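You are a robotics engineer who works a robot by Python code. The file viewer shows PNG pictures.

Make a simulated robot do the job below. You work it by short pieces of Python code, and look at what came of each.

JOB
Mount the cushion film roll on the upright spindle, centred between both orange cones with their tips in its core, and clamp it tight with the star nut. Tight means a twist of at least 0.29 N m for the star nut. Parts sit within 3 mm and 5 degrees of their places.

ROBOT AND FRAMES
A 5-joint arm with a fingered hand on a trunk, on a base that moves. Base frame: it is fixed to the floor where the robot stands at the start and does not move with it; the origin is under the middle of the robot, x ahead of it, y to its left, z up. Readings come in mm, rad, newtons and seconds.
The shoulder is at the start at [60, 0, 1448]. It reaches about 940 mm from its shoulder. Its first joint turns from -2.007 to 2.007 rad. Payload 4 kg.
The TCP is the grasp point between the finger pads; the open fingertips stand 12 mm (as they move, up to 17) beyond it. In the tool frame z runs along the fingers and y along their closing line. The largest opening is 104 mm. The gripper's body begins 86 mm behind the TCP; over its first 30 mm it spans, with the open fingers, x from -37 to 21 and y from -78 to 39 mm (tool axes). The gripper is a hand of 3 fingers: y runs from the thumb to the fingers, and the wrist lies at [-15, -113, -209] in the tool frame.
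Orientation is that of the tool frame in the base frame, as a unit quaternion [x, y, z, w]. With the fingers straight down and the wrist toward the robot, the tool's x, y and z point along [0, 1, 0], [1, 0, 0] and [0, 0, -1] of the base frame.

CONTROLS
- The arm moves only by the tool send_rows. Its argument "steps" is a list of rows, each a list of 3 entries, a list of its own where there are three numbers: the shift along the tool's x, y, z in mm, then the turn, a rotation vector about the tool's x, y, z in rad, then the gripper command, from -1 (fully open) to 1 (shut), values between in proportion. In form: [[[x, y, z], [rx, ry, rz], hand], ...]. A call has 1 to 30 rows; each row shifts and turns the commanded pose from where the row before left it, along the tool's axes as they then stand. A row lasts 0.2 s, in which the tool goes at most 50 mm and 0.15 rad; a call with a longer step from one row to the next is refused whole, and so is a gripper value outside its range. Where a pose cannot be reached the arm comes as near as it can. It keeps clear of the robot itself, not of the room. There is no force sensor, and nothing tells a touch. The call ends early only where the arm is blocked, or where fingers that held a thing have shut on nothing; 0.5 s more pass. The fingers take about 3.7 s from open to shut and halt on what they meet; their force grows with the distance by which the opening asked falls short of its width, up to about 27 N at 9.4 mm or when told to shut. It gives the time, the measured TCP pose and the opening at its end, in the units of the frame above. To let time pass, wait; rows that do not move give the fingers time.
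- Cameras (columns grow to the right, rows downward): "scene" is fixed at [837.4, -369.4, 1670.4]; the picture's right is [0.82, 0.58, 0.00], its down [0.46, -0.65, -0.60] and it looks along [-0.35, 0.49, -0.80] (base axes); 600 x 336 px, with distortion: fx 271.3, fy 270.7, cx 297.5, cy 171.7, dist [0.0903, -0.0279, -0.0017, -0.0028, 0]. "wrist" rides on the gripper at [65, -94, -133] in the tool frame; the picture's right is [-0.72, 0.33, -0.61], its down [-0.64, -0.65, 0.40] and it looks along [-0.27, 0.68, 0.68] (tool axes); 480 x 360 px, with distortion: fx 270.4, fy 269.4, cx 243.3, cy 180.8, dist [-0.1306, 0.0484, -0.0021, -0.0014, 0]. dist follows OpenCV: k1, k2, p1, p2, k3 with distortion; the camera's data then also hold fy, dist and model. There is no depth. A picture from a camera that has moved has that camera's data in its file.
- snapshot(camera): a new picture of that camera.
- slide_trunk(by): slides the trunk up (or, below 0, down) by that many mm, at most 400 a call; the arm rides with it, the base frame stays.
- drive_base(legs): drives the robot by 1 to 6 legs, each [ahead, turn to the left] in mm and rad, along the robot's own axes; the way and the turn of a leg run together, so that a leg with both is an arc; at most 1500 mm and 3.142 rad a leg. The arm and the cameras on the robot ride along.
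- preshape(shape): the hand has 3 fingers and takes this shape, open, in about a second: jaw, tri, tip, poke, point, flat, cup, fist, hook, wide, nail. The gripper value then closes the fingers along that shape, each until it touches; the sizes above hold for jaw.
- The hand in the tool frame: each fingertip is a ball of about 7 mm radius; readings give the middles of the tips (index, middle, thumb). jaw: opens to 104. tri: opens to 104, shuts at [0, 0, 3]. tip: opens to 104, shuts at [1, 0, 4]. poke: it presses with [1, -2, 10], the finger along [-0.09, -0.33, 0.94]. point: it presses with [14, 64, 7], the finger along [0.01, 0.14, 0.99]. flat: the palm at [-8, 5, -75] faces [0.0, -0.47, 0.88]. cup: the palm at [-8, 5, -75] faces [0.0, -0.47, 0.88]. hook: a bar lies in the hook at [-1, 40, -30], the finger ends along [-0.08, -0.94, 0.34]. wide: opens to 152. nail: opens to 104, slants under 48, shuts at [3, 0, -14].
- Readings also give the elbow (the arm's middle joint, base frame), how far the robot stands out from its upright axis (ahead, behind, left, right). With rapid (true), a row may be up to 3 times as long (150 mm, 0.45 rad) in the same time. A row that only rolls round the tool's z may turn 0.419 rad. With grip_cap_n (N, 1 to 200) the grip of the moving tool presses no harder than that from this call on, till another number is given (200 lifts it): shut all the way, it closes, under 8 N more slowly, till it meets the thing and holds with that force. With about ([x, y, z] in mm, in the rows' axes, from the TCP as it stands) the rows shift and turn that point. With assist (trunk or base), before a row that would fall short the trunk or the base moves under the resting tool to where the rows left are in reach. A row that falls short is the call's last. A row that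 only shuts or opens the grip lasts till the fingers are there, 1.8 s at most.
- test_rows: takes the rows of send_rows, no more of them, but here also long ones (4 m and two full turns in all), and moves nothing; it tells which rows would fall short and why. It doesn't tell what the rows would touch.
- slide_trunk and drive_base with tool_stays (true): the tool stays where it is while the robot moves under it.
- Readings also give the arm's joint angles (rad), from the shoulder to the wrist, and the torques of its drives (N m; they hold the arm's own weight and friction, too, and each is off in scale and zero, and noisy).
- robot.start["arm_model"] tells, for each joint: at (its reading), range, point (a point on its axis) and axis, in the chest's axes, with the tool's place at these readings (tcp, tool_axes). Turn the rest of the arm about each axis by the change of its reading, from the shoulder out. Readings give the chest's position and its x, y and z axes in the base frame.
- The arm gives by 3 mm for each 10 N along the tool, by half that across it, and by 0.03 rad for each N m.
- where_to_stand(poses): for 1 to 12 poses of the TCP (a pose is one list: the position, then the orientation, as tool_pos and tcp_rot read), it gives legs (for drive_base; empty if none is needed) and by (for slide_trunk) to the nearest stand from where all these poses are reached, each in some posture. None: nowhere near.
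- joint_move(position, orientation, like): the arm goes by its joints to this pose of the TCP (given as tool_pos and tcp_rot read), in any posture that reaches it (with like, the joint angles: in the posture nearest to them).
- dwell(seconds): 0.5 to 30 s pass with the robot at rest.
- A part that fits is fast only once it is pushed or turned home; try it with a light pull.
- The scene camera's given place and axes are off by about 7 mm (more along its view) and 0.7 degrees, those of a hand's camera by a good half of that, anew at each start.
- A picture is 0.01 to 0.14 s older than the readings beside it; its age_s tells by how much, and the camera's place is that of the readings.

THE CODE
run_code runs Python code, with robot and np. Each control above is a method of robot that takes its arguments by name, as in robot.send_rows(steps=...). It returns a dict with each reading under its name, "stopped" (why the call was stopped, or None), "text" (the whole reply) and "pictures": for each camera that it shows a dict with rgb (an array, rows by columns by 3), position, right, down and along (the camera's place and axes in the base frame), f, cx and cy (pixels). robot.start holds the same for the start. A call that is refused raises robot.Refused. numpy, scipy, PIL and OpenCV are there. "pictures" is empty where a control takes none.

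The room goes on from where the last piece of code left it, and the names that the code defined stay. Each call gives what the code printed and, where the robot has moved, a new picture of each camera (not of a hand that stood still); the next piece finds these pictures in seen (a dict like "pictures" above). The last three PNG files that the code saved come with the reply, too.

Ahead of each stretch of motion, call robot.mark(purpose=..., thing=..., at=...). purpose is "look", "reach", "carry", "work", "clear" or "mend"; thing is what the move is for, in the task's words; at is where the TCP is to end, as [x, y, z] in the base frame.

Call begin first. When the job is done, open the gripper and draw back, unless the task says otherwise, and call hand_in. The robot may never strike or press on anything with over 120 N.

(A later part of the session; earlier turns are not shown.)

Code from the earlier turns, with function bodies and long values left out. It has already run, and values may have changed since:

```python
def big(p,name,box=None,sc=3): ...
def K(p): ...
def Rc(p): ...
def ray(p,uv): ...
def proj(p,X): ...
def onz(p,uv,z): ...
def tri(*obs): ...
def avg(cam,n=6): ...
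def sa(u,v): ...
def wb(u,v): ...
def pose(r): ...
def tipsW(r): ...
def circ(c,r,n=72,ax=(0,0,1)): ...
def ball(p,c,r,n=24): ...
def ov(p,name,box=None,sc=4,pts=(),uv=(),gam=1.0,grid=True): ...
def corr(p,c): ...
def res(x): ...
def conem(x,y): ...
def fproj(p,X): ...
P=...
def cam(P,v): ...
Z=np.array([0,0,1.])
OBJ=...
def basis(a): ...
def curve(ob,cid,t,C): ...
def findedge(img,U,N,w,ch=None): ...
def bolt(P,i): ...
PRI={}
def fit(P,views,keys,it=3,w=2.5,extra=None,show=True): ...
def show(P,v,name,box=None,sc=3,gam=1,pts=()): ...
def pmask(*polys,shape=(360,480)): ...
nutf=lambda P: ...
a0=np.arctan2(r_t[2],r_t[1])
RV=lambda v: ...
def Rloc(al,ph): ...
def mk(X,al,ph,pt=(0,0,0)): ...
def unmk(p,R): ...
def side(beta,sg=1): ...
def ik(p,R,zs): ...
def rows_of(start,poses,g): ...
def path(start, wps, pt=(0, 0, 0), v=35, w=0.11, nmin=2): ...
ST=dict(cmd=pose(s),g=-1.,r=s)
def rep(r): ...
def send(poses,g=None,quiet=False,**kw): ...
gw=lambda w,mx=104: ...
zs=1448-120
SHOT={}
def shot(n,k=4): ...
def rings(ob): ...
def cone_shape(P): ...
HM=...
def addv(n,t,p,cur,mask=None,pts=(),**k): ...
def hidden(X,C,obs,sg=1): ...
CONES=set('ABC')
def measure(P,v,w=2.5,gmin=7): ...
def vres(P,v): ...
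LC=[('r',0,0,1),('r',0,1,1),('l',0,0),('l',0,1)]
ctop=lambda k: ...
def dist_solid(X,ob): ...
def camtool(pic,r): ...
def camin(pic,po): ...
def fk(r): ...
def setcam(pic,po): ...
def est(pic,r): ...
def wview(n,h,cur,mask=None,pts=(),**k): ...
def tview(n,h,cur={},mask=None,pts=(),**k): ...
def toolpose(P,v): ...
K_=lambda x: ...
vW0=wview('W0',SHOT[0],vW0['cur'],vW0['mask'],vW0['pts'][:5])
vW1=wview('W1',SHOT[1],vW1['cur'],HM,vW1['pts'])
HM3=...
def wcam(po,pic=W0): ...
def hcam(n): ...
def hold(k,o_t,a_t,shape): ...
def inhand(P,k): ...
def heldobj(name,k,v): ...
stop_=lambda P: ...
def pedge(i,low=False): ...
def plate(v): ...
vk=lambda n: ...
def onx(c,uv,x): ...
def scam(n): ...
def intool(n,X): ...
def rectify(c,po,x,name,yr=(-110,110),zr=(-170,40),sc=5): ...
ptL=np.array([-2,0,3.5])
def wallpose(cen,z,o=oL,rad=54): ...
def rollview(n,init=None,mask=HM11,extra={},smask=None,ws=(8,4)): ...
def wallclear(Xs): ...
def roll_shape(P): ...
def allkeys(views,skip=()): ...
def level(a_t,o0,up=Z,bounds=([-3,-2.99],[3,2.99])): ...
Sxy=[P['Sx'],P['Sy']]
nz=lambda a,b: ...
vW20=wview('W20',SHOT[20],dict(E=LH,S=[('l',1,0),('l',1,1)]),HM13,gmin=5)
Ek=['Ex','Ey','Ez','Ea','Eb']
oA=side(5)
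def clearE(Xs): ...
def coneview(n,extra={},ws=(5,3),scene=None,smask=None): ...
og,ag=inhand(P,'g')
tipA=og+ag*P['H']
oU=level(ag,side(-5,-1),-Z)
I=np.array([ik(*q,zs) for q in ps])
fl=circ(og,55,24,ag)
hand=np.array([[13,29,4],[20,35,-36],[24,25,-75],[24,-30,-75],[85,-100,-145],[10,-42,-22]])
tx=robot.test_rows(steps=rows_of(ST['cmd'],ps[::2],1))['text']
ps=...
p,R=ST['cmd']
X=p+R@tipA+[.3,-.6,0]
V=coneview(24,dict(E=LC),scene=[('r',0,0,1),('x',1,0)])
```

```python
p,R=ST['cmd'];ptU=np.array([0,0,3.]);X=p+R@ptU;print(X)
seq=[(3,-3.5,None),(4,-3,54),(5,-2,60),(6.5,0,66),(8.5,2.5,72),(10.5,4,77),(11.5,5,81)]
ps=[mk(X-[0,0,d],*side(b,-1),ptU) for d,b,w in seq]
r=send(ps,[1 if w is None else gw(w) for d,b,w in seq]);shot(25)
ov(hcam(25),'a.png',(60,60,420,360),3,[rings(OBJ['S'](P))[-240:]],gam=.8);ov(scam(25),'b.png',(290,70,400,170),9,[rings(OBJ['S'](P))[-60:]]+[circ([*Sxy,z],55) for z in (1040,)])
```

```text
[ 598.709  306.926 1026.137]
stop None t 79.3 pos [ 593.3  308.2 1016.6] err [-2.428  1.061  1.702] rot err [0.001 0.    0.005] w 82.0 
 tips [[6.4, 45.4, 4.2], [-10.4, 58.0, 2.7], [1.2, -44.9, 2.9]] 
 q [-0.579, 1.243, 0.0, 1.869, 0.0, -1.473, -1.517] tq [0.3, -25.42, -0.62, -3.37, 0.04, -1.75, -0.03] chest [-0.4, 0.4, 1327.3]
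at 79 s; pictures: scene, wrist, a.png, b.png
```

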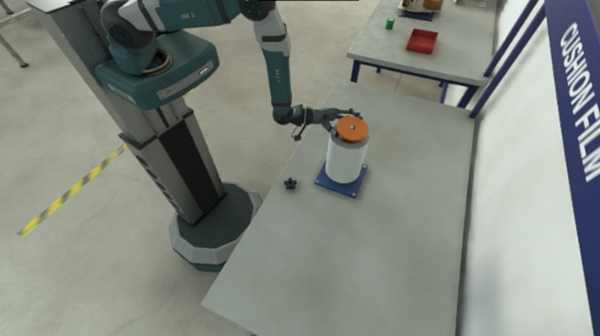

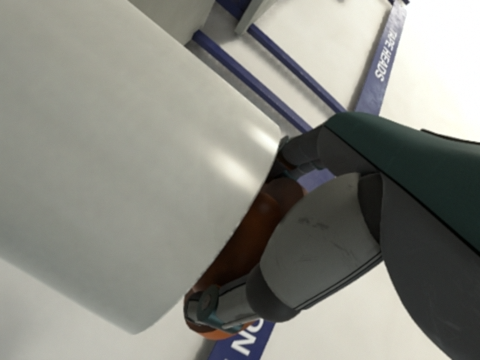

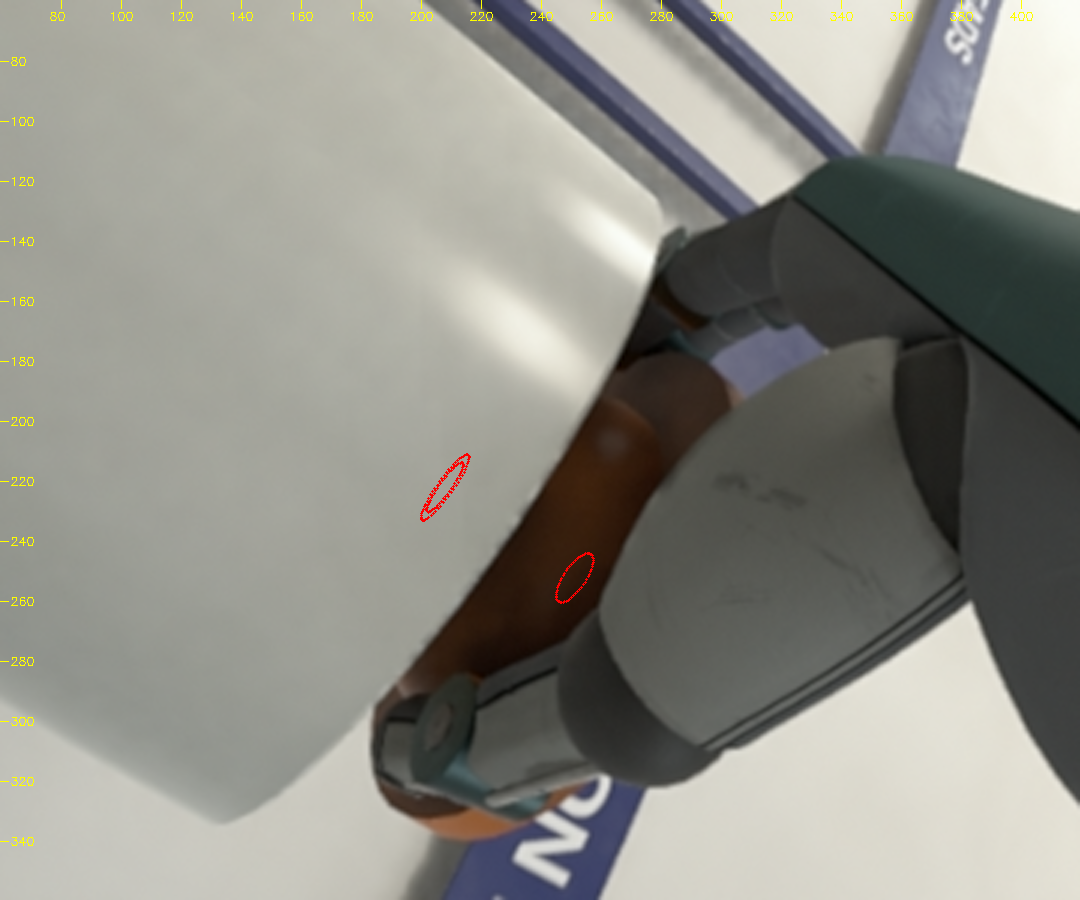

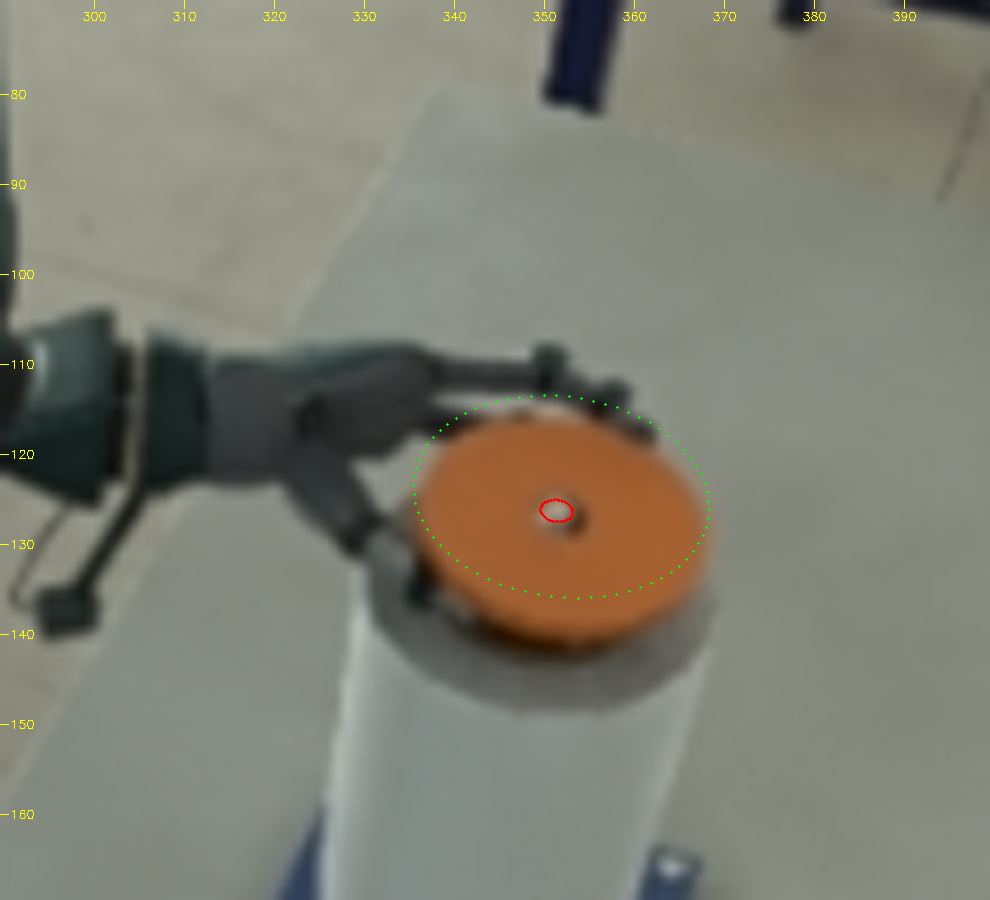

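```python
P.update(nH=24,nR=16,nC=19.3,nL=7.7,nT=11,Nt=0.)
def nutparts(name,frame):
    # frame: P -> (top centre, 3x3 with x toward a lobe and z up)
    OBJ[name]=lambda P:(frame(P)[0],frame(P)[1][:,2],[(-P['nH'],P['nR'],0,P['nR'])],[(0,P['nB'])])
    for i in range(5):
        def f(P,i=i):
            o,F=frame(P);return o+P['nC']*F@[np.cos(i*2*np.pi/5),np.sin(i*2*np.pi/5),0],F[:,2],[(-P['nT'],P['nL'],0,P['nL'])],[]
        OBJ[name+'l%d'%i]=f
    return dict({name:[('r',0,0,1),('r',0,1,1),('l',0,0,1),('l',0,1,1),('x',0,0)]},**{name+'l%d'%i:[('r',0,0,1),('r',0,1,1),('l',0,0,1),('l',0,1,1)] for i in range(5)})
P['nB']=6
def measure(P,v,w=2.5,gmin=7):
    c=cam(P,v);C=c['position'];OB={n:OBJ[n](P) for n in v['cur']};obs=list(OB.values());E=[];img=np.asarray(v['p']['rgb'],float);Hh,Ww=img.shape[:2]
    for n,cids in v['cur'].items():
        ob=OB[n];grp=[OB[m] for m in OB if m[0]=='N' and m!=n] if n[0]=='N' else []
        fat=[(o,a,[(h0-.4,r0+.6,h1+.4,r1+.6) for h0,r0,h1,r1 in so],e) for o,a,so,e in grp]
        for cid in cids:
            sil=len(cid)>3;cid=cid[:3]
            t=np.linspace(0,2*np.pi,40) if cid[0]!='l' else np.linspace(0,1,40)
            Lp=np.linalg.norm(np.diff(fproj(c,curve(ob,cid,t,C)),axis=0),axis=1).sum()
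            m=int(np.clip(Lp/(2 if grp else 3),2 if grp else 6,80))
            t=np.linspace(0,2*np.pi,m,endpoint=False) if cid[0]!='l' else np.linspace(.08,.92,m)
            X=curve(ob,cid,t,C);U=fproj(c,X);Tn=fproj(c,curve(ob,cid,t+1e-3,C))-U;N=np.c_[-Tn[:,1],Tn[:,0]];N/=np.linalg.norm(N,axis=1)[:,None]+1e-12
            rad=X-ob[0]-np.outer((X-ob[0])@ob[1],ob[1]);N*=np.sign(((fproj(c,X+rad*.01)-U)*N).sum(1))[:,None]
            ok=~hidden(X,C,obs+fat)&(U[:,0]>3)&(U[:,1]>3)&(U[:,0]<Ww-4)&(U[:,1]<Hh-4)&((X-C)@c['along']>0.5*np.linalg.norm(X-C,axis=1))
            if sil: ok&=~hidden(X,C,[ob]+fat,-1)
            if v.get('mask') is not None:
                ok&=v['mask'][np.clip(U[:,1].round().astype(int),0,Hh-1),np.clip(U[:,0].round().astype(int),0,Ww-1)]==0
            if not ok.any(): continue
            M,g=findedge(img,U[ok],N[ok],w);k=g>v.get('gmin',gmin)
            if k.any():E.append((n,cid,t[ok][k],M[k],N[ok][k]))
    v['E']=E
NC=nutparts('N',lambda P:(np.array([P['Nx'],P['Ny'],P['zt']+P['nH']]),RV([0,0,P['Nt']])))
c=cam(P,vW20);d=onz(c,(249.5,112),774)-onz(c,(239.5,115.5),774);P['Nt']=np.arctan2(d[1],d[0]);print(d,onz(c,(239.5,115.5),774))
NV=[dict(v,cur=NC,pts=[],mask=None,gmin=5) for v in (vW0,vW1,vW20)]
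nk=['nH','nR','nC','nL','nT','nB']
fit(P,NV,['Nx','Ny','Nt']+nk,it=4,w=2.5);print(np.degrees(P['Nt']+np.arange(5)*2*np.pi/5)%360)
show(P,NV[1],'a.png',(95,92,160,155),14,gam=.7);show(P,NV[2],'b.png',(212,90,262,140),16,gam=.7)
for b in (90,80,70,60,50):
    o=side(b) if b<90 else (a0,0)
    for sg in (1,-1):
        R=mk([P['Nx'],P['Ny'],768],o[0],sg*o[1],ptL)[1];print(b,sg,np.degrees(np.arctan2(R[1,1],R[0,1])).round(1),end='; ')
```

```text
[-16.652  -6.261   0.   ] [452.638 140.283 774.   ]
Nx=452.8(0.1) Ny=138.3(0.1) Nt=-2.7832(0.0048) nH=22.4(0.2) nR=17.1(0.2) nC=20.1(0.2) nL=7.2(0.1) nT=12.3(0.4) nB=6.0(0.1)
{'W0': 0.38, 'W1': 0.61, 'W20': 1.41}
[200.534 272.534 344.534  56.534 128.534]
90 1 17.6; 90 -1 17.6; 80 1 3.2; 80 -1 32.1; 70 1 -9.2; 70 -1 44.9; 60 1 -19.0; 60 -1 55.2; 50 1 -26.3; 50 -1 63.0;
at 79 s; pictures: a.png, b.png
```

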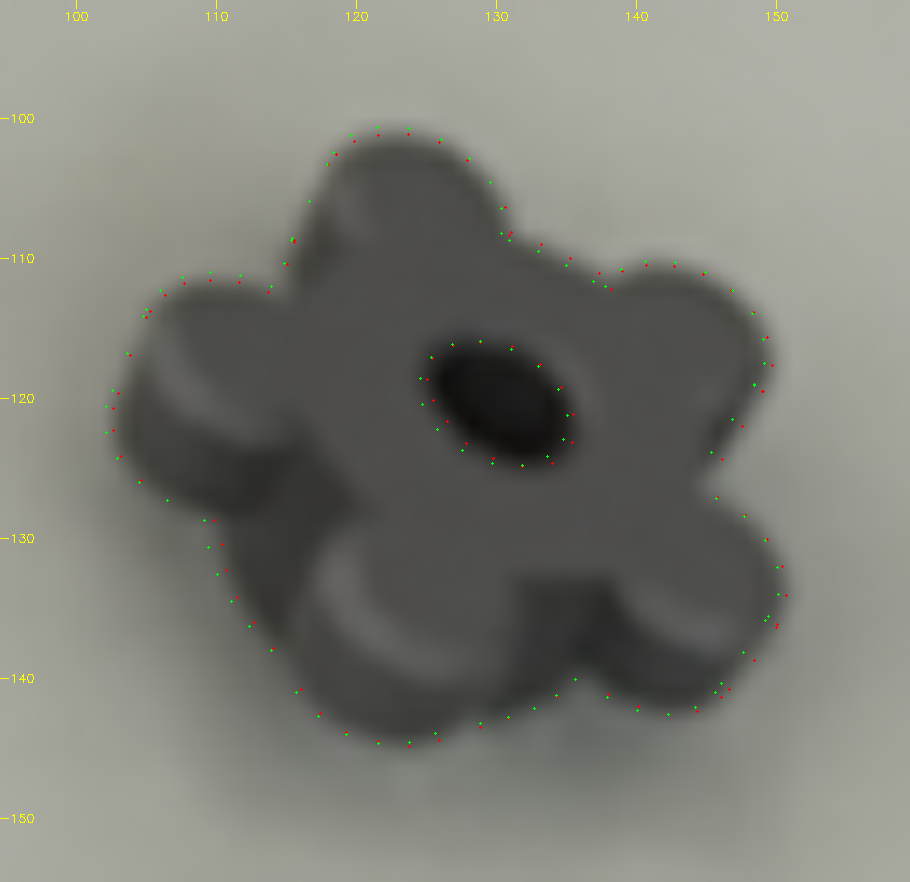

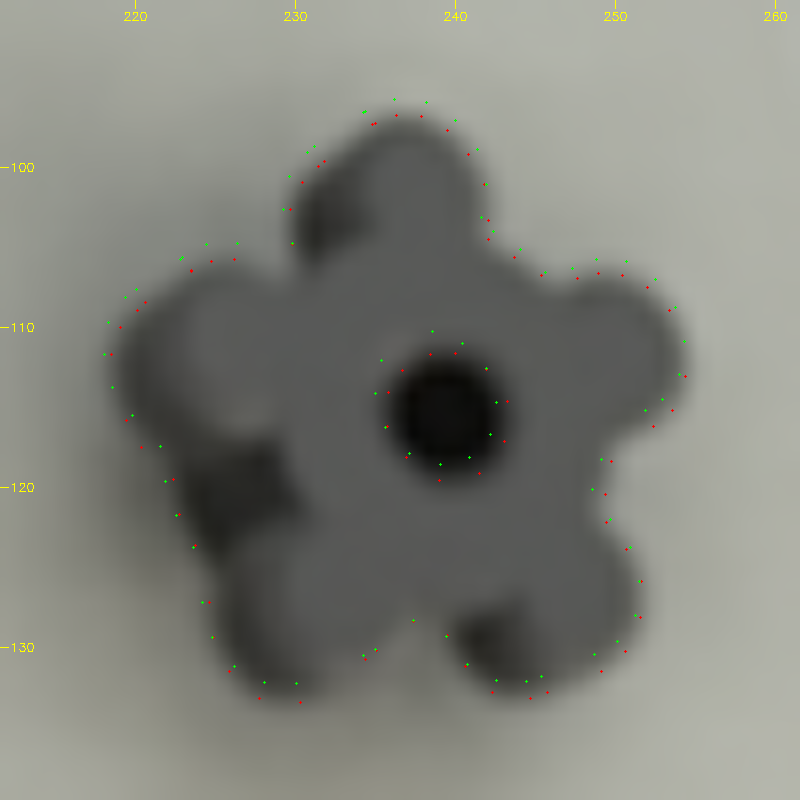

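```python
oN=(side(87)[0],-side(87)[1]);ptN=np.array([-1.3,1.5,3.5]);XN=np.array([P['Nx'],P['Ny']+.3,P['zt']+16]);gN=mk(XN,*oN,ptN);print(np.degrees(np.arctan2(gN[1][1,1],gN[1][0,1])))
p,R=ST['cmd'];X=p+R@ptN;zb=R[:,2]*[1,1,0];o5=side(5,-1)
robot.mark(purpose='clear',thing='upper orange cone',at=(X-100*zb).tolist())
ps=[mk(X-d*zb,*o5,ptN) for d in (1,4,9,16,26,42,62,80,90)]
r=send(ps,[gw(90),gw(97)]+[-1]*7);shot(26)
OBJ['U']=lambda P:(np.array([P['Ux'],P['Uy'],P['Uz']]),-nz(P['Ua'],P['Ub']))+cone_shape(P);CONES.add('U');P.update(Ux=Sxy[0],Uy=Sxy[1],Uz=1000,Ua=0.,Ub=0.)
ov(hcam(26),'a.png',(0,0,480,360),3,[circ([*Sxy,1000],55)],gam=.8);ov(scam(26),'b.png',(290,90,400,200),9,[circ([*Sxy,1000],55)])
```

```text
21.93394570488085
stop None t 81.7 pos [ 505.3  312.7 1016.6] err [-1.138 -0.474  1.702] rot err [0.003 0.002 0.002] w 99.0 
 tips [[5.7, 58.9, 3.1], [-10.4, 58.7, 4.3], [-0.5, -59.6, 2.7]] 
 q [-0.677, 1.234, 0.0, 2.077, 0.0, -1.67, -1.513] tq [-0.53, -22.35, -0.77, -2.1, 0.03, -1.2, -0.02] chest [-0.4, 0.3, 1327.4]
at 82 s; pictures: scene, wrist, a.png, b.png
```

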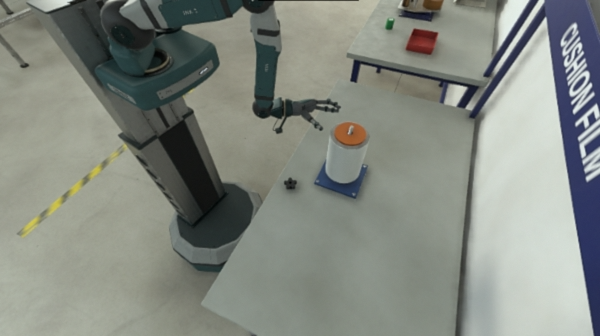

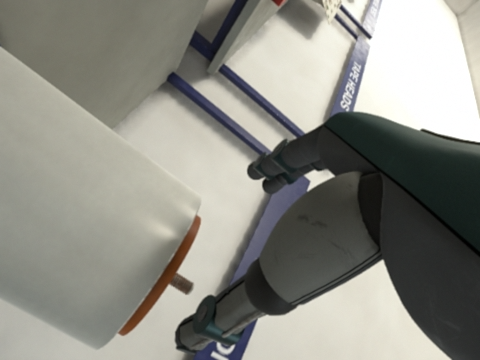

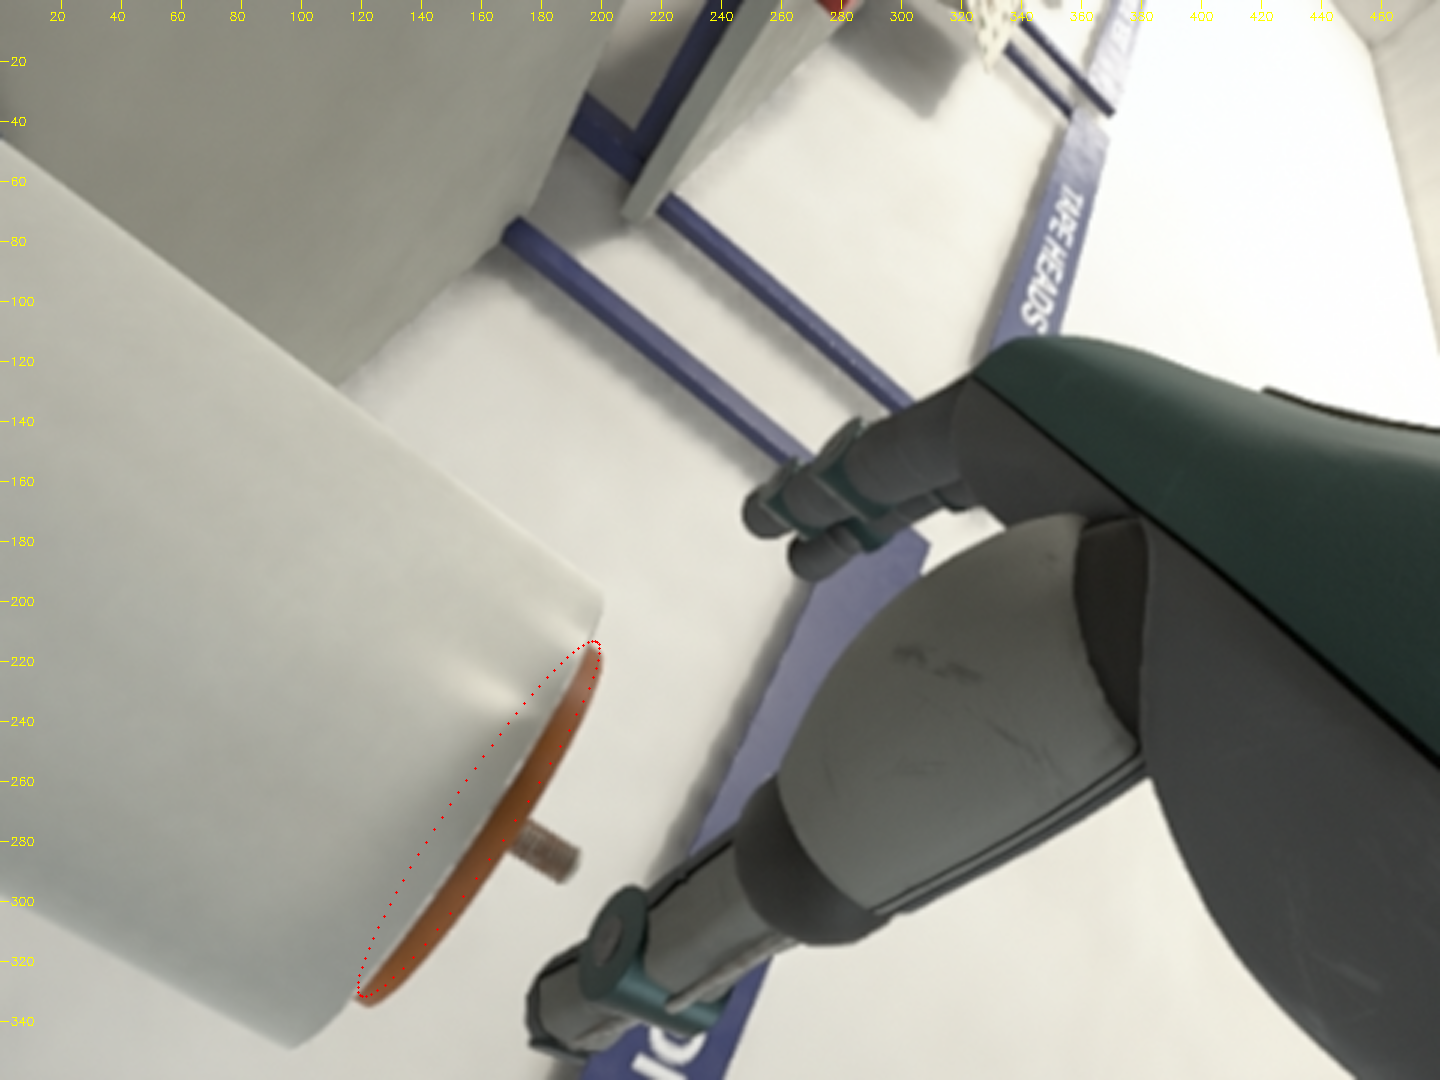

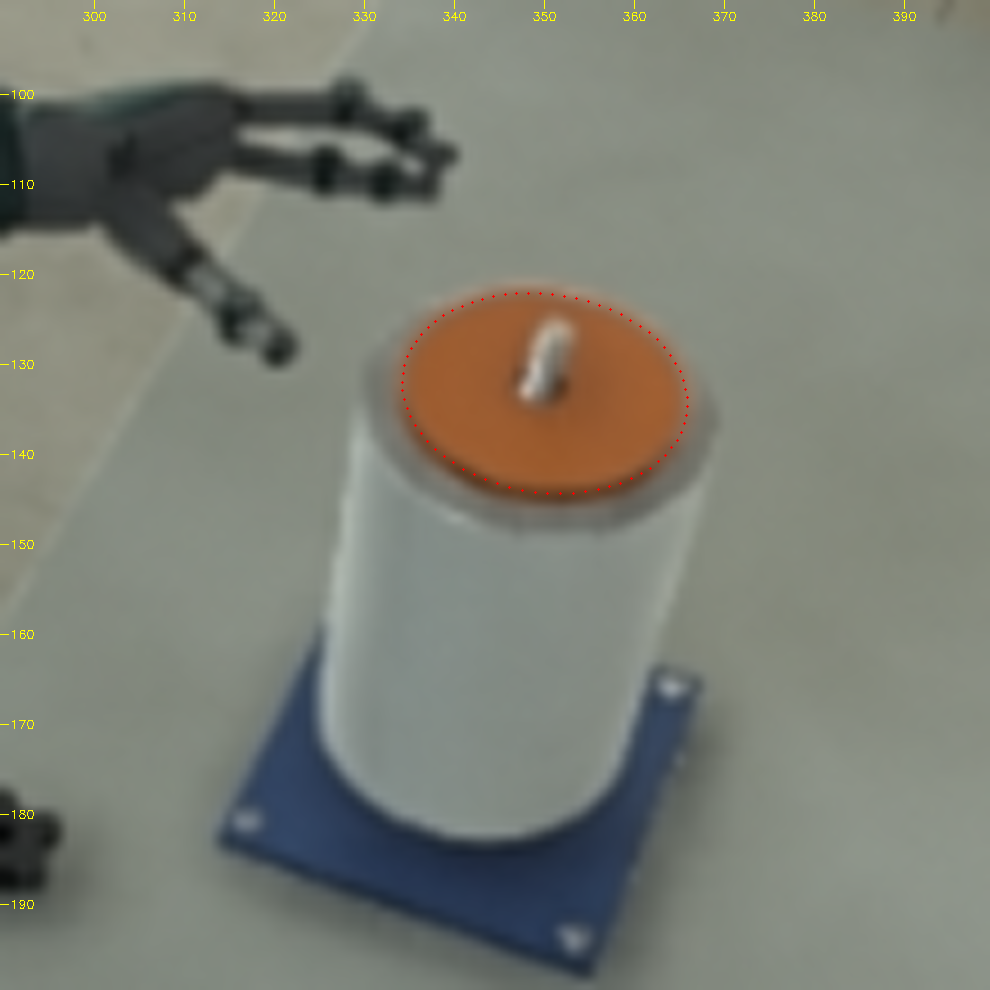

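```python
P['Uz']=1002
vW26=wview('W26',SHOT[26],dict(E=LC,U=[('r',0,0,1),('r',0,1)],S=[('l',2,0),('l',2,1)]),HM,gmin=4)
vS26=addv('S26','s',SHOT[26]['s'],dict(E=LC,U=[('r',0,0,1),('r',0,1,1)]))
Uk=['Ux','Uy','Uz','Ua','Ub']
vW26['pts']=[(stop_,(188.5,288),1.)]
fit(P,[vW26,vS26],Ek+Uk+vk('W26'),it=4,w=3)
show(P,vW26,'a.png',(80,180,220,360),7,pts=[rings(OBJ['S'](P))[-60:]]);show(P,vS26,'b.png',(310,110,390,200),10)
print(P['Ez']+P['Hr'],P['Uz']-P['tf'])
```

```text
Ex=596.3(0.4) Ey=305.6(0.4) Ez=788.9(0.5) Ea=0.0175(0.0027) Eb=0.0008(0.0022) Ux=597.5(0.4) Uy=305.4(0.3) Uz=1001.6(0.5) Ua=-0.0026(0.0059) Ub=-0.0014(0.0037)
{'W26': 0.45, 'S26': 0.39}
992.0090445286422 992.9623916579687
at 82 s; pictures: a.png, b.png
```

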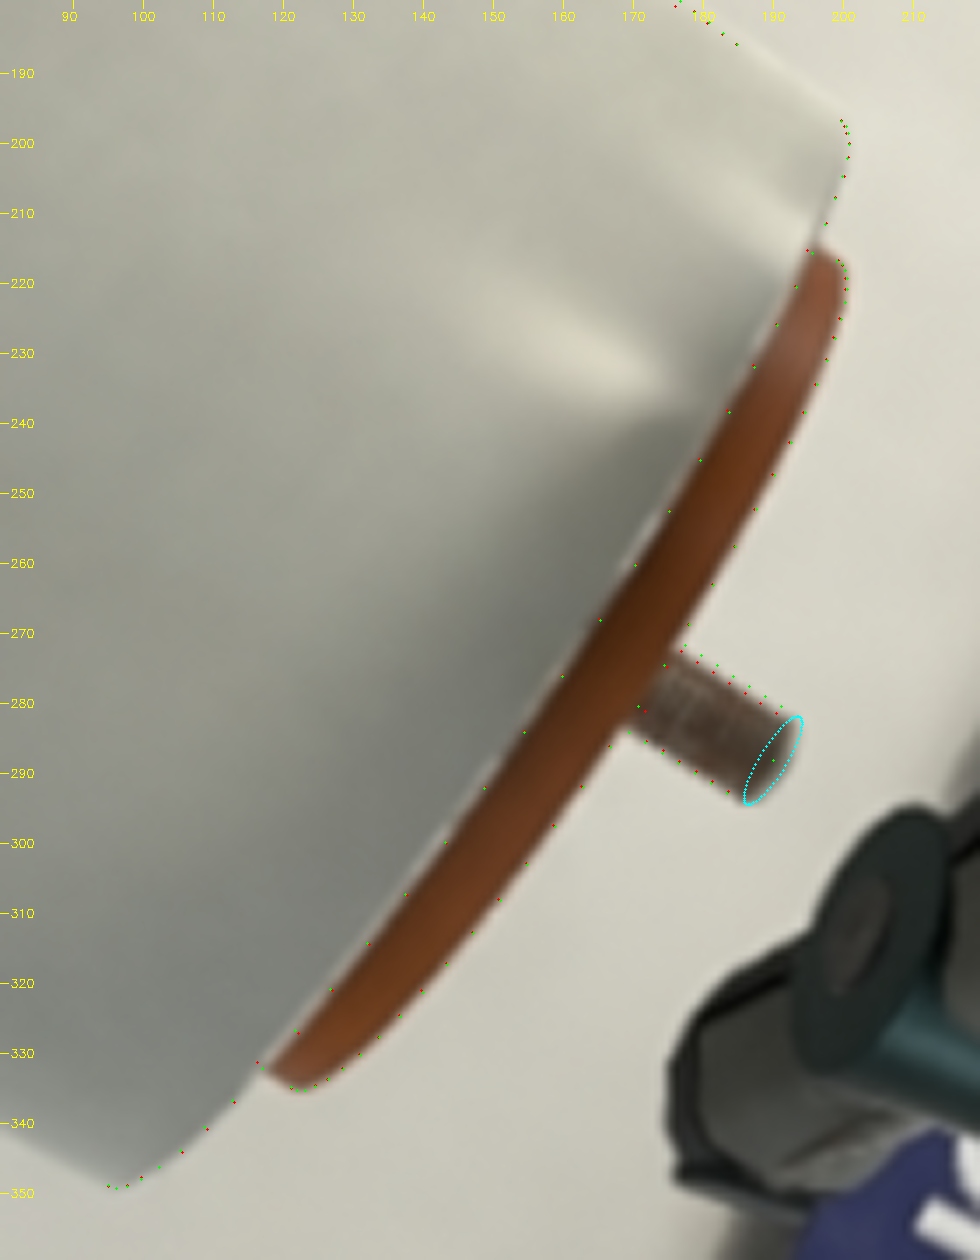

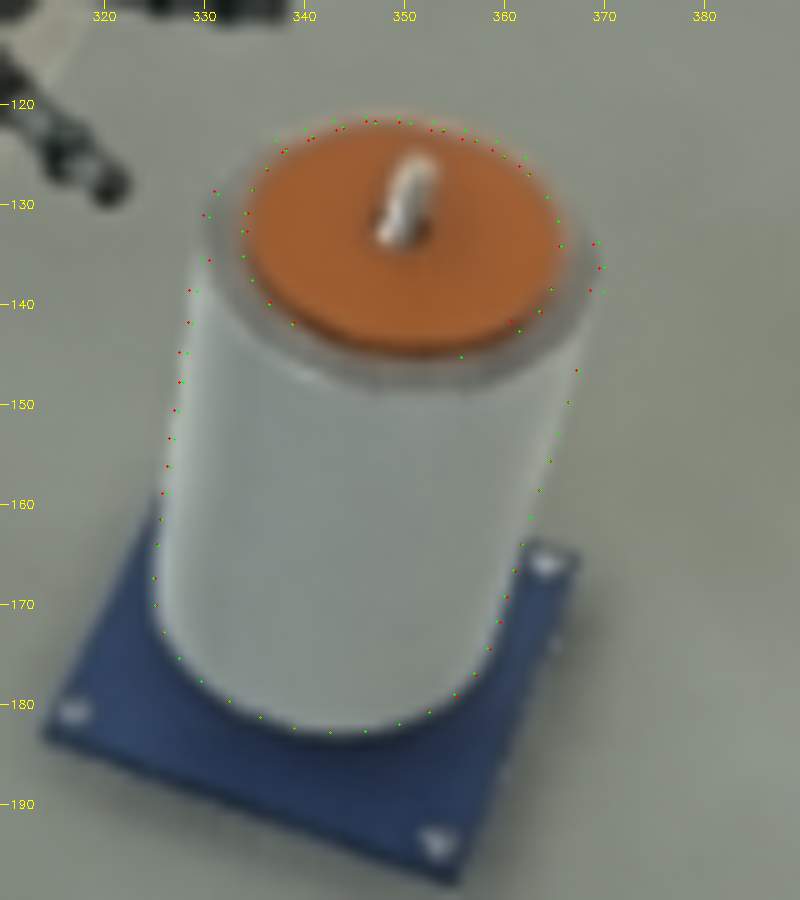

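```python
ps=path(ST['cmd'],[[462,225,975,.38,-.95],[XN[0],XN[1],XN[2]+32,*oN]],ptN,v=32,w=.135)
gs=np.interp(np.arange(len(ps)),[0,7],[-1,gw(70)])
def tipsat(g):
    y=(1-g)*26+7;return np.array([[6,y,4],[-11,y,4],[0,-y,3],[-15,y/2+35,-35]])
cl=np.array([clearE(tipsat(g)@R.T+p) for (p,R),g in zip(ps,gs)]);print(len(ps),cl.round())
I=np.array([ik(*q,zs) for q in ps]);print(I.min(0),I.max(0))
if cl.min()>20:
    robot.mark(purpose='reach',thing='star nut',at=gN[0].tolist())
    r=send(ps,gs);shot(27)
    vW27=wview('W27',SHOT[27],NC,HM3,gmin=5)
    fit(P,[vW27],vk('W27'),it=2,w=4,show=False)
    NV=NV[:2]+[vW27];fit(P,NV,['Nx','Ny','Nt']+nk+vk('W27'),it=3,w=2)
    show(P,vW27,'a.png',(140,170,320,340),7,gam=.7);print(toolpose(P,vW27)[0]-ST['cmd'][0])
```

```text
16 [ 44.  43.  46.  48.  50.  55.  60.  67.  73.  77.  81.  87.  95. 103. 109. 112.]
[341.721   1.11    2.002  -1.664  -1.478] [437.633   1.351   2.334  -0.858  -0.087]
stop None t 85.3 pos [449.1 139.2 802.9] err [-1.796 -0.164  1.52 ] rot err [ 0.003  0.002 -0.003] w 71.9 
 tips [[6.3, 42.5, 4.0], [-11.6, 42.1, 4.3], [-0.8, -42.7, 2.9]] 
 q [-0.316, 1.346, 0.0, 2.011, 0.0, -0.862, -0.08] tq [0.04, -22.59, -0.95, -0.5, 0.02, -0.84, -0.01] chest [-0.4, 0.2, 1327.4]
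Nx=453.6(0.2) Ny=138.1(0.1) Nt=-2.7755(0.0028) nH=21.3(0.4) nR=17.7(0.2) nC=20.1(0.1) nL=7.5(0.1) nT=11.9(0.2) nB=6.1(0.1)
{'W0': 0.6, 'W1': 0.59, 'W27': 0.43}
[-0.509  0.808  0.397]
at 85 s; pictures: scene, wrist, a.png
```

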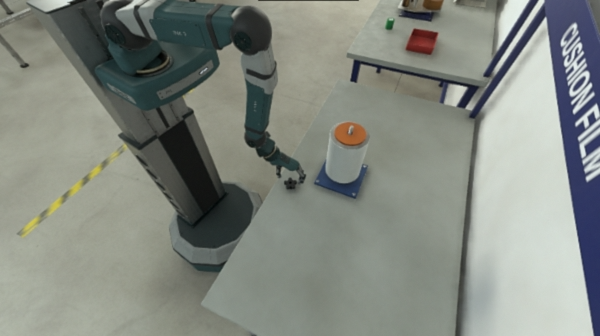

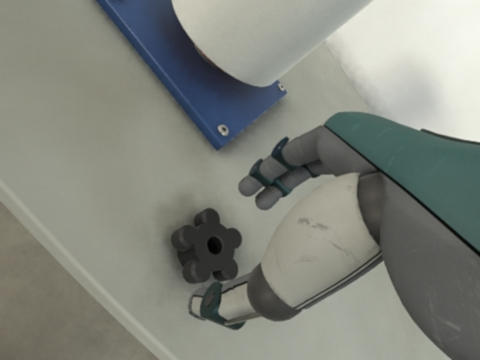

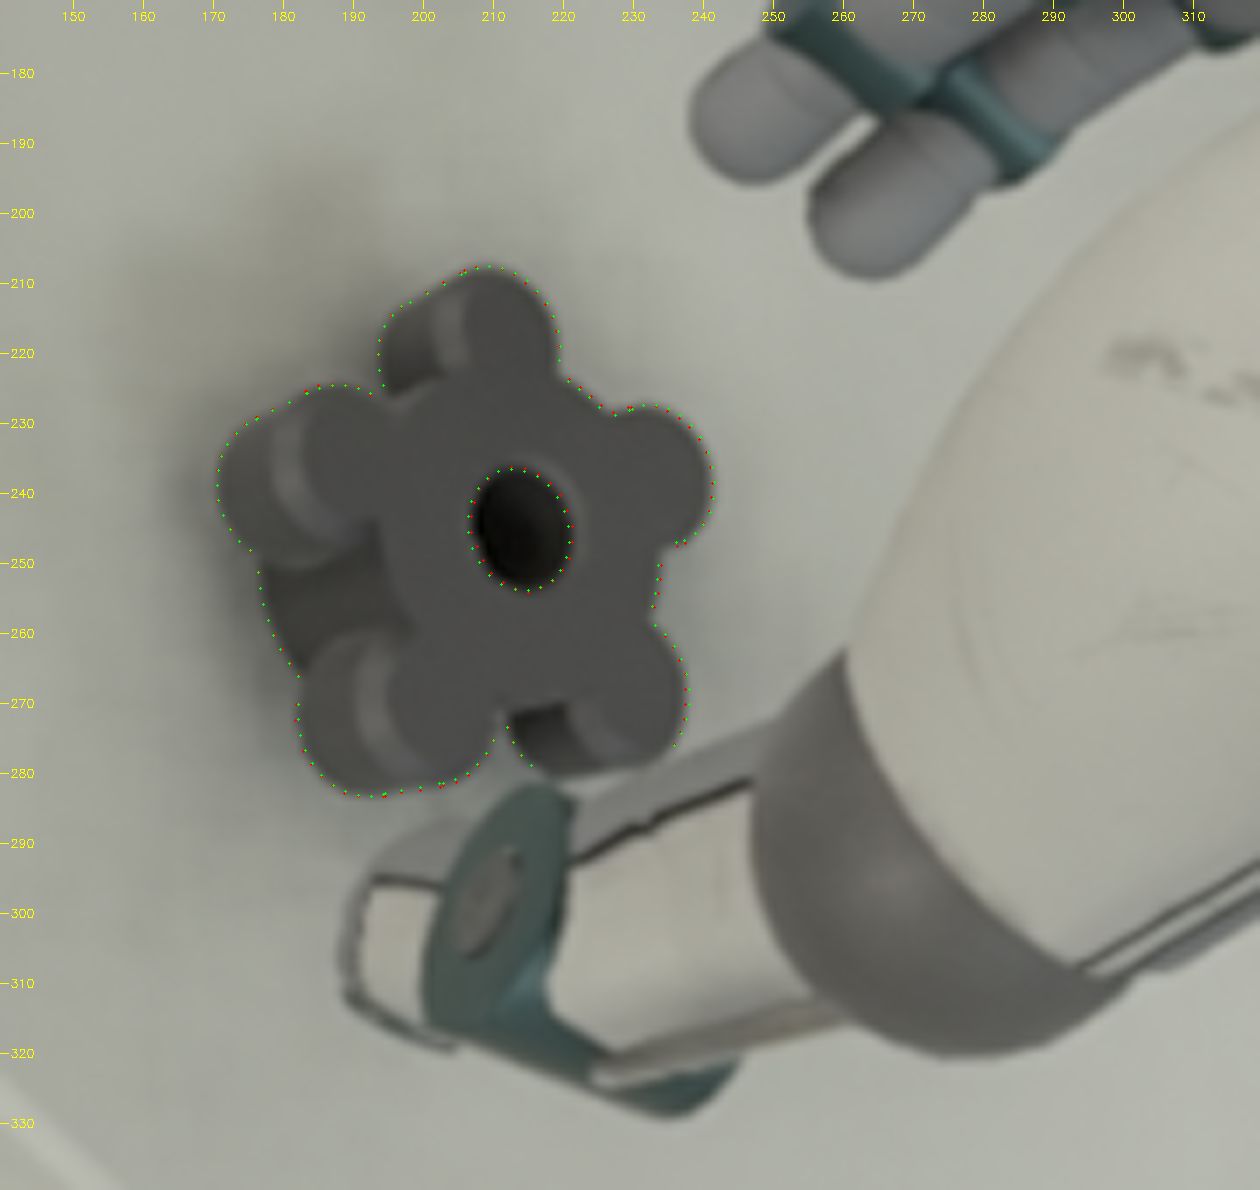

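```python
ptN=np.array([-1.5,1.7,3.7]);XN=np.array([P['Nx']+.4,P['Ny']-.6,P['zt']+14.3]);gN=mk(XN,*oN,ptN)
ps=path(ST['cmd'],[[*XN,*oN]],ptN,v=12)
r=send(ps+[gN,gN],list(np.linspace(gw(70),gw(64),len(ps)))+[1,1],grip_cap_n=12);shot(28)
def nutin(P): return np.array([P['nx'],P['ny'],P['nz']]),NF0@RV([P['na'],P['nb'],P['nc']])
po=est(SHOT[28]['w'],r);o_t=po[1].T@(OBJ['N'](P)[0]-po[0]);NF0=po[1].T@RV([0,0,P['Nt']]);P.update(nx=o_t[0],ny=o_t[1],nz=o_t[2],na=0.,nb=0.,nc=0.)
c=hcam(28);ov(c,'a.png',(160,160,320,320),7,[np.vstack([rings(OBJ[n](P)) for n in NC])]+[ball(c,t,7) for t in tipsW(r)],gam=.7)
ov(c,'b.png',(160,160,320,320),7,gam=.7)
```

```text
stop None t 88.2 pos [449.8 138.2 767.9] err [-2.006 -0.264  0.031] rot err [ 0.002 -0.002  0.001] w 44.6 
 tips [[6.1, 27.9, 3.5], [-10.7, 28.5, 4.1], [-0.4, -33.6, 2.7]] 
 q [-0.312, 1.449, 0.0, 1.909, 0.0, -0.866, -0.086] tq [0.05, -22.76, -0.97, -0.95, 0.01, -0.79, 0.03] chest [-0.4, 0.3, 1327.4]
at 88 s; pictures: scene, wrist, a.png, b.png
```

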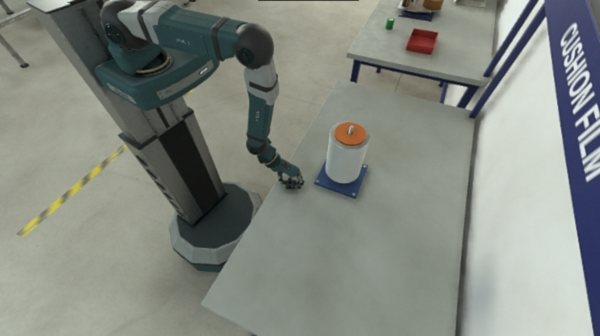

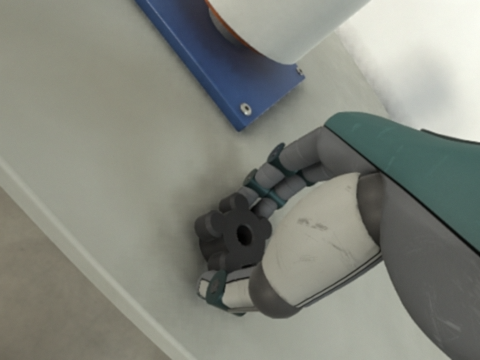

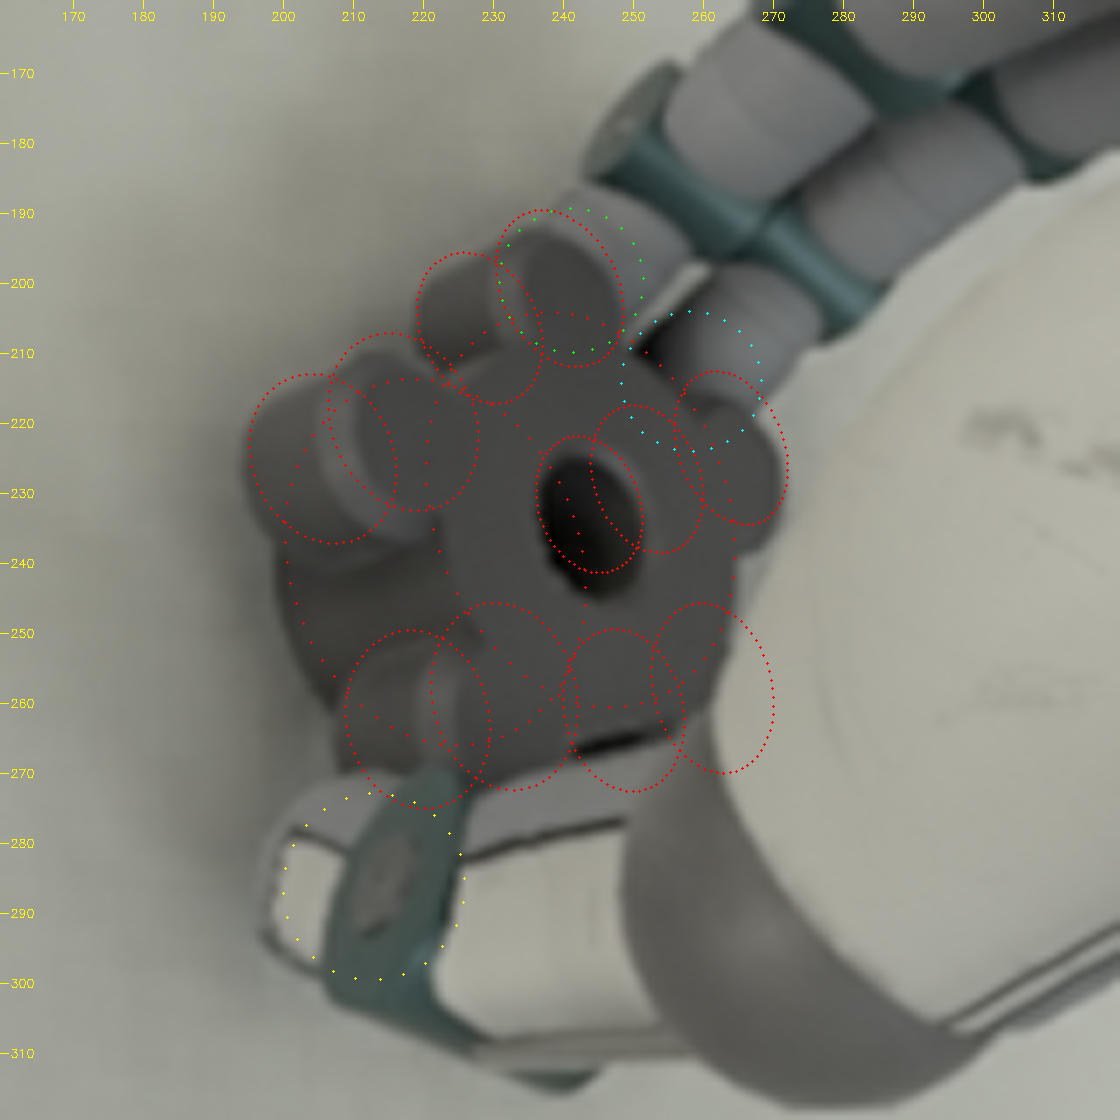

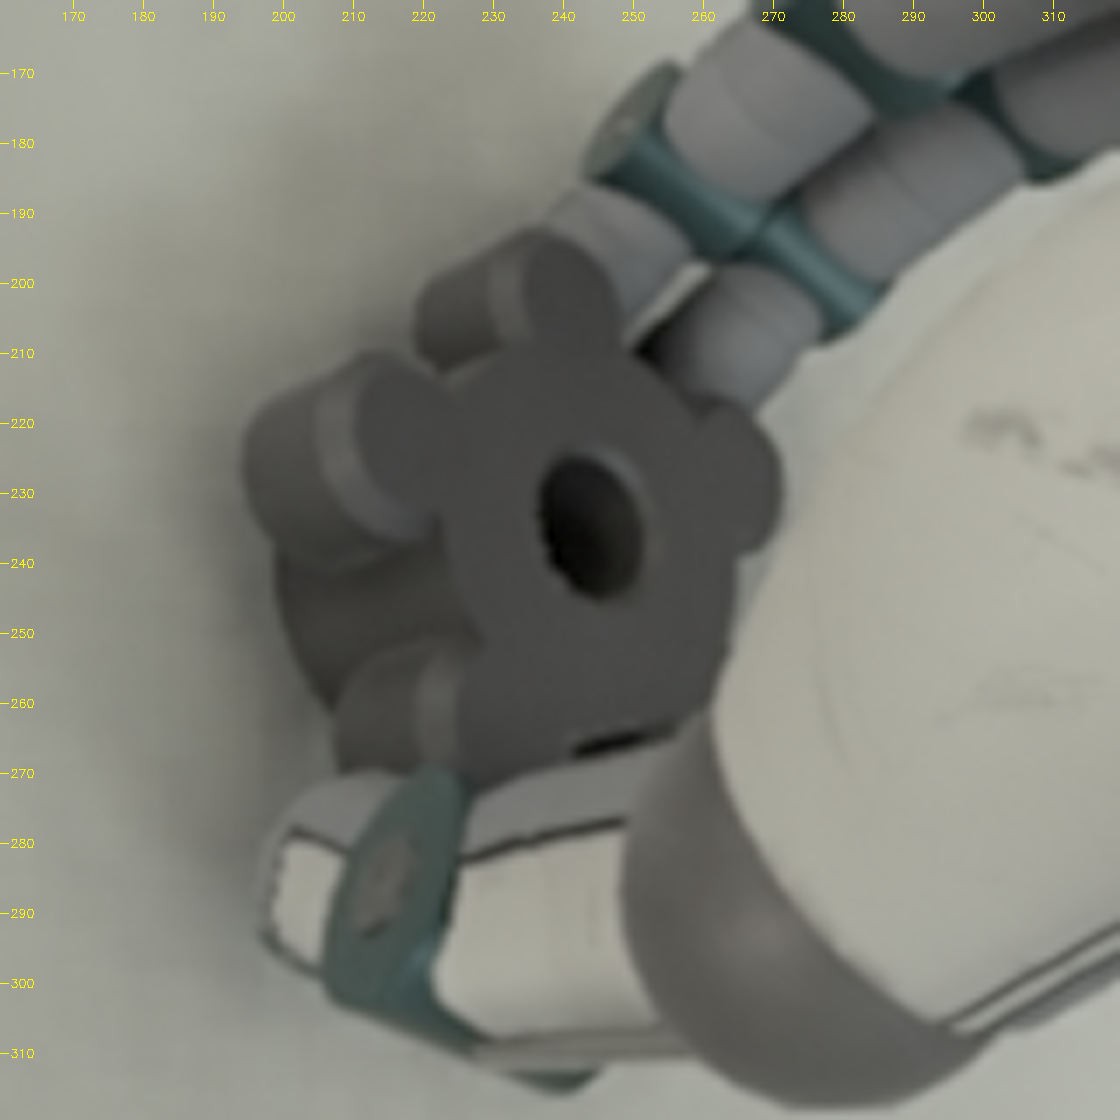

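```python
HM28=pmask([(236,190),(244,168),(285,132),(335,108),(480,138),(480,360),(430,360),(385,268),(300,314),(278,321),(250,314),(240,318),(205,305),(193,292),(197,270),(222,266),(258,257),(266,238),(276,228),(268,218),(260,213),(250,209),(248,197)])
ik_=['nx','ny','nz','na','nb','nc'];PRI.update(na=(0,.02),nb=(0,.02))
def nutview(n,extra={},ws=(4,3),mask=None):
    v=wview('W%d'%n,SHOT[n],{},HM28 if mask is None else mask,gmin=4)
    def fr(P):
        p,R=toolpose(P,v);o,F=nutin(P);return p+R@o,R@F
    v['cur']=nutparts('N%d'%n,fr);v['fr']=fr
    for w in ws: fit(P,[v],ik_,it=1,w=w,show=False)
    v['cur'].update(extra);fit(P,[v],ik_+vk('W%d'%n),it=3,w=2.5)
    o,F=fr(P);print('nut bottom - spindle top',o-22*F[:,2]-stop_(P),'axis',F[:,2],'yaw',np.degrees(np.arctan2(F[1,0],F[0,0])),'tool-cmd',toolpose(P,v)[0]-SHOT[n]['cmd'][0])
    return v
P['nH']=22
v=nutview(28)
o,F=nutin(P);bN=o-22*F[:,2];print(bN,level(F[:,2],oN),oN)
p,R=ST['cmd'];X=p+R@bN
ps=path(ST['cmd'],[[X[0],X[1]+1,X[2]+40,*oN],[492,185,1000,*oN],[560,262,1062,*oN],[*Sxy,1051,*oN]],bN,v=34)
cl=np.array([clearE(np.vstack([tipsat(gw(48)),bN])@R.T+p) for p,R in ps]);print(cl.round())
robot.mark(purpose='carry',thing='star nut',at=mk([*Sxy,1029],*oN,bN)[0].tolist())
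r=send(ps,1);shot(29)
UC=dict(U=[('r',0,0,1),('r',0,1,1),('x',1,0)],S=[('l',2,0),('l',2,1)])
vW29=nutview(29,UC);show(P,vW29,'a.png',(100,160,320,360),6,gam=.8,pts=[rings(OBJ['S'](P))[-60:]])
```

```text
nx=-1.2(0.1) ny=-0.7(0.2) nz=-5.6(0.3) na=-0.0129(0.0070) nb=-0.0221(0.0066) nc=-0.0101(0.0040)
{'W28': 0.38}
nut bottom - spindle top [-148.827 -168.802 -279.339] axis [ 0.025 -0.004  1.   ] yaw -159.5937078613587 tool-cmd [-1.524 -0.069  0.238]
[ 0.236 -1.216 16.331] (np.float64(0.8985251860927623), np.float64(-0.10433348718328883)) (np.float64(0.9232015025360507), -0.08681916896942911)
[117. 116. 114. 108. 101.  91.  79.  70.  59.  58.  65.  50.  40.  23.  19.]
stop None t 91.7 pos [ 595.7  307.2 1068.6] err [-3.228 -0.17   1.279] rot err [ 0.003 -0.002 -0.002] w 43.0 
 tips [[6.4, 26.9, 4.3], [-10.7, 28.5, 4.1], [-0.3, -33.8, 3.5]] 
 q [-0.501, 0.78, 0.0, 1.731, 0.0, -0.021, -0.086] tq [-0.02, -25.41, -0.34, -5.88, 0.07, -0.93, 0.04] chest [-0.3, 0.4, 1327.4]
nx=-1.3(0.1) ny=-1.0(0.2) nz=-4.8(0.3) na=-0.0037(0.0066) nb=-0.0245(0.0066) nc=0.0134(0.0041)
{'W29': 0.41}
nut bottom - spindle top [-2.456 -0.67  19.313] axis [0.022 0.009 1.   ] yaw -147.59793421124547 tool-cmd [-2.316 -0.224  0.224]
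at 92 s; pictures: scene, wrist, a.png
```

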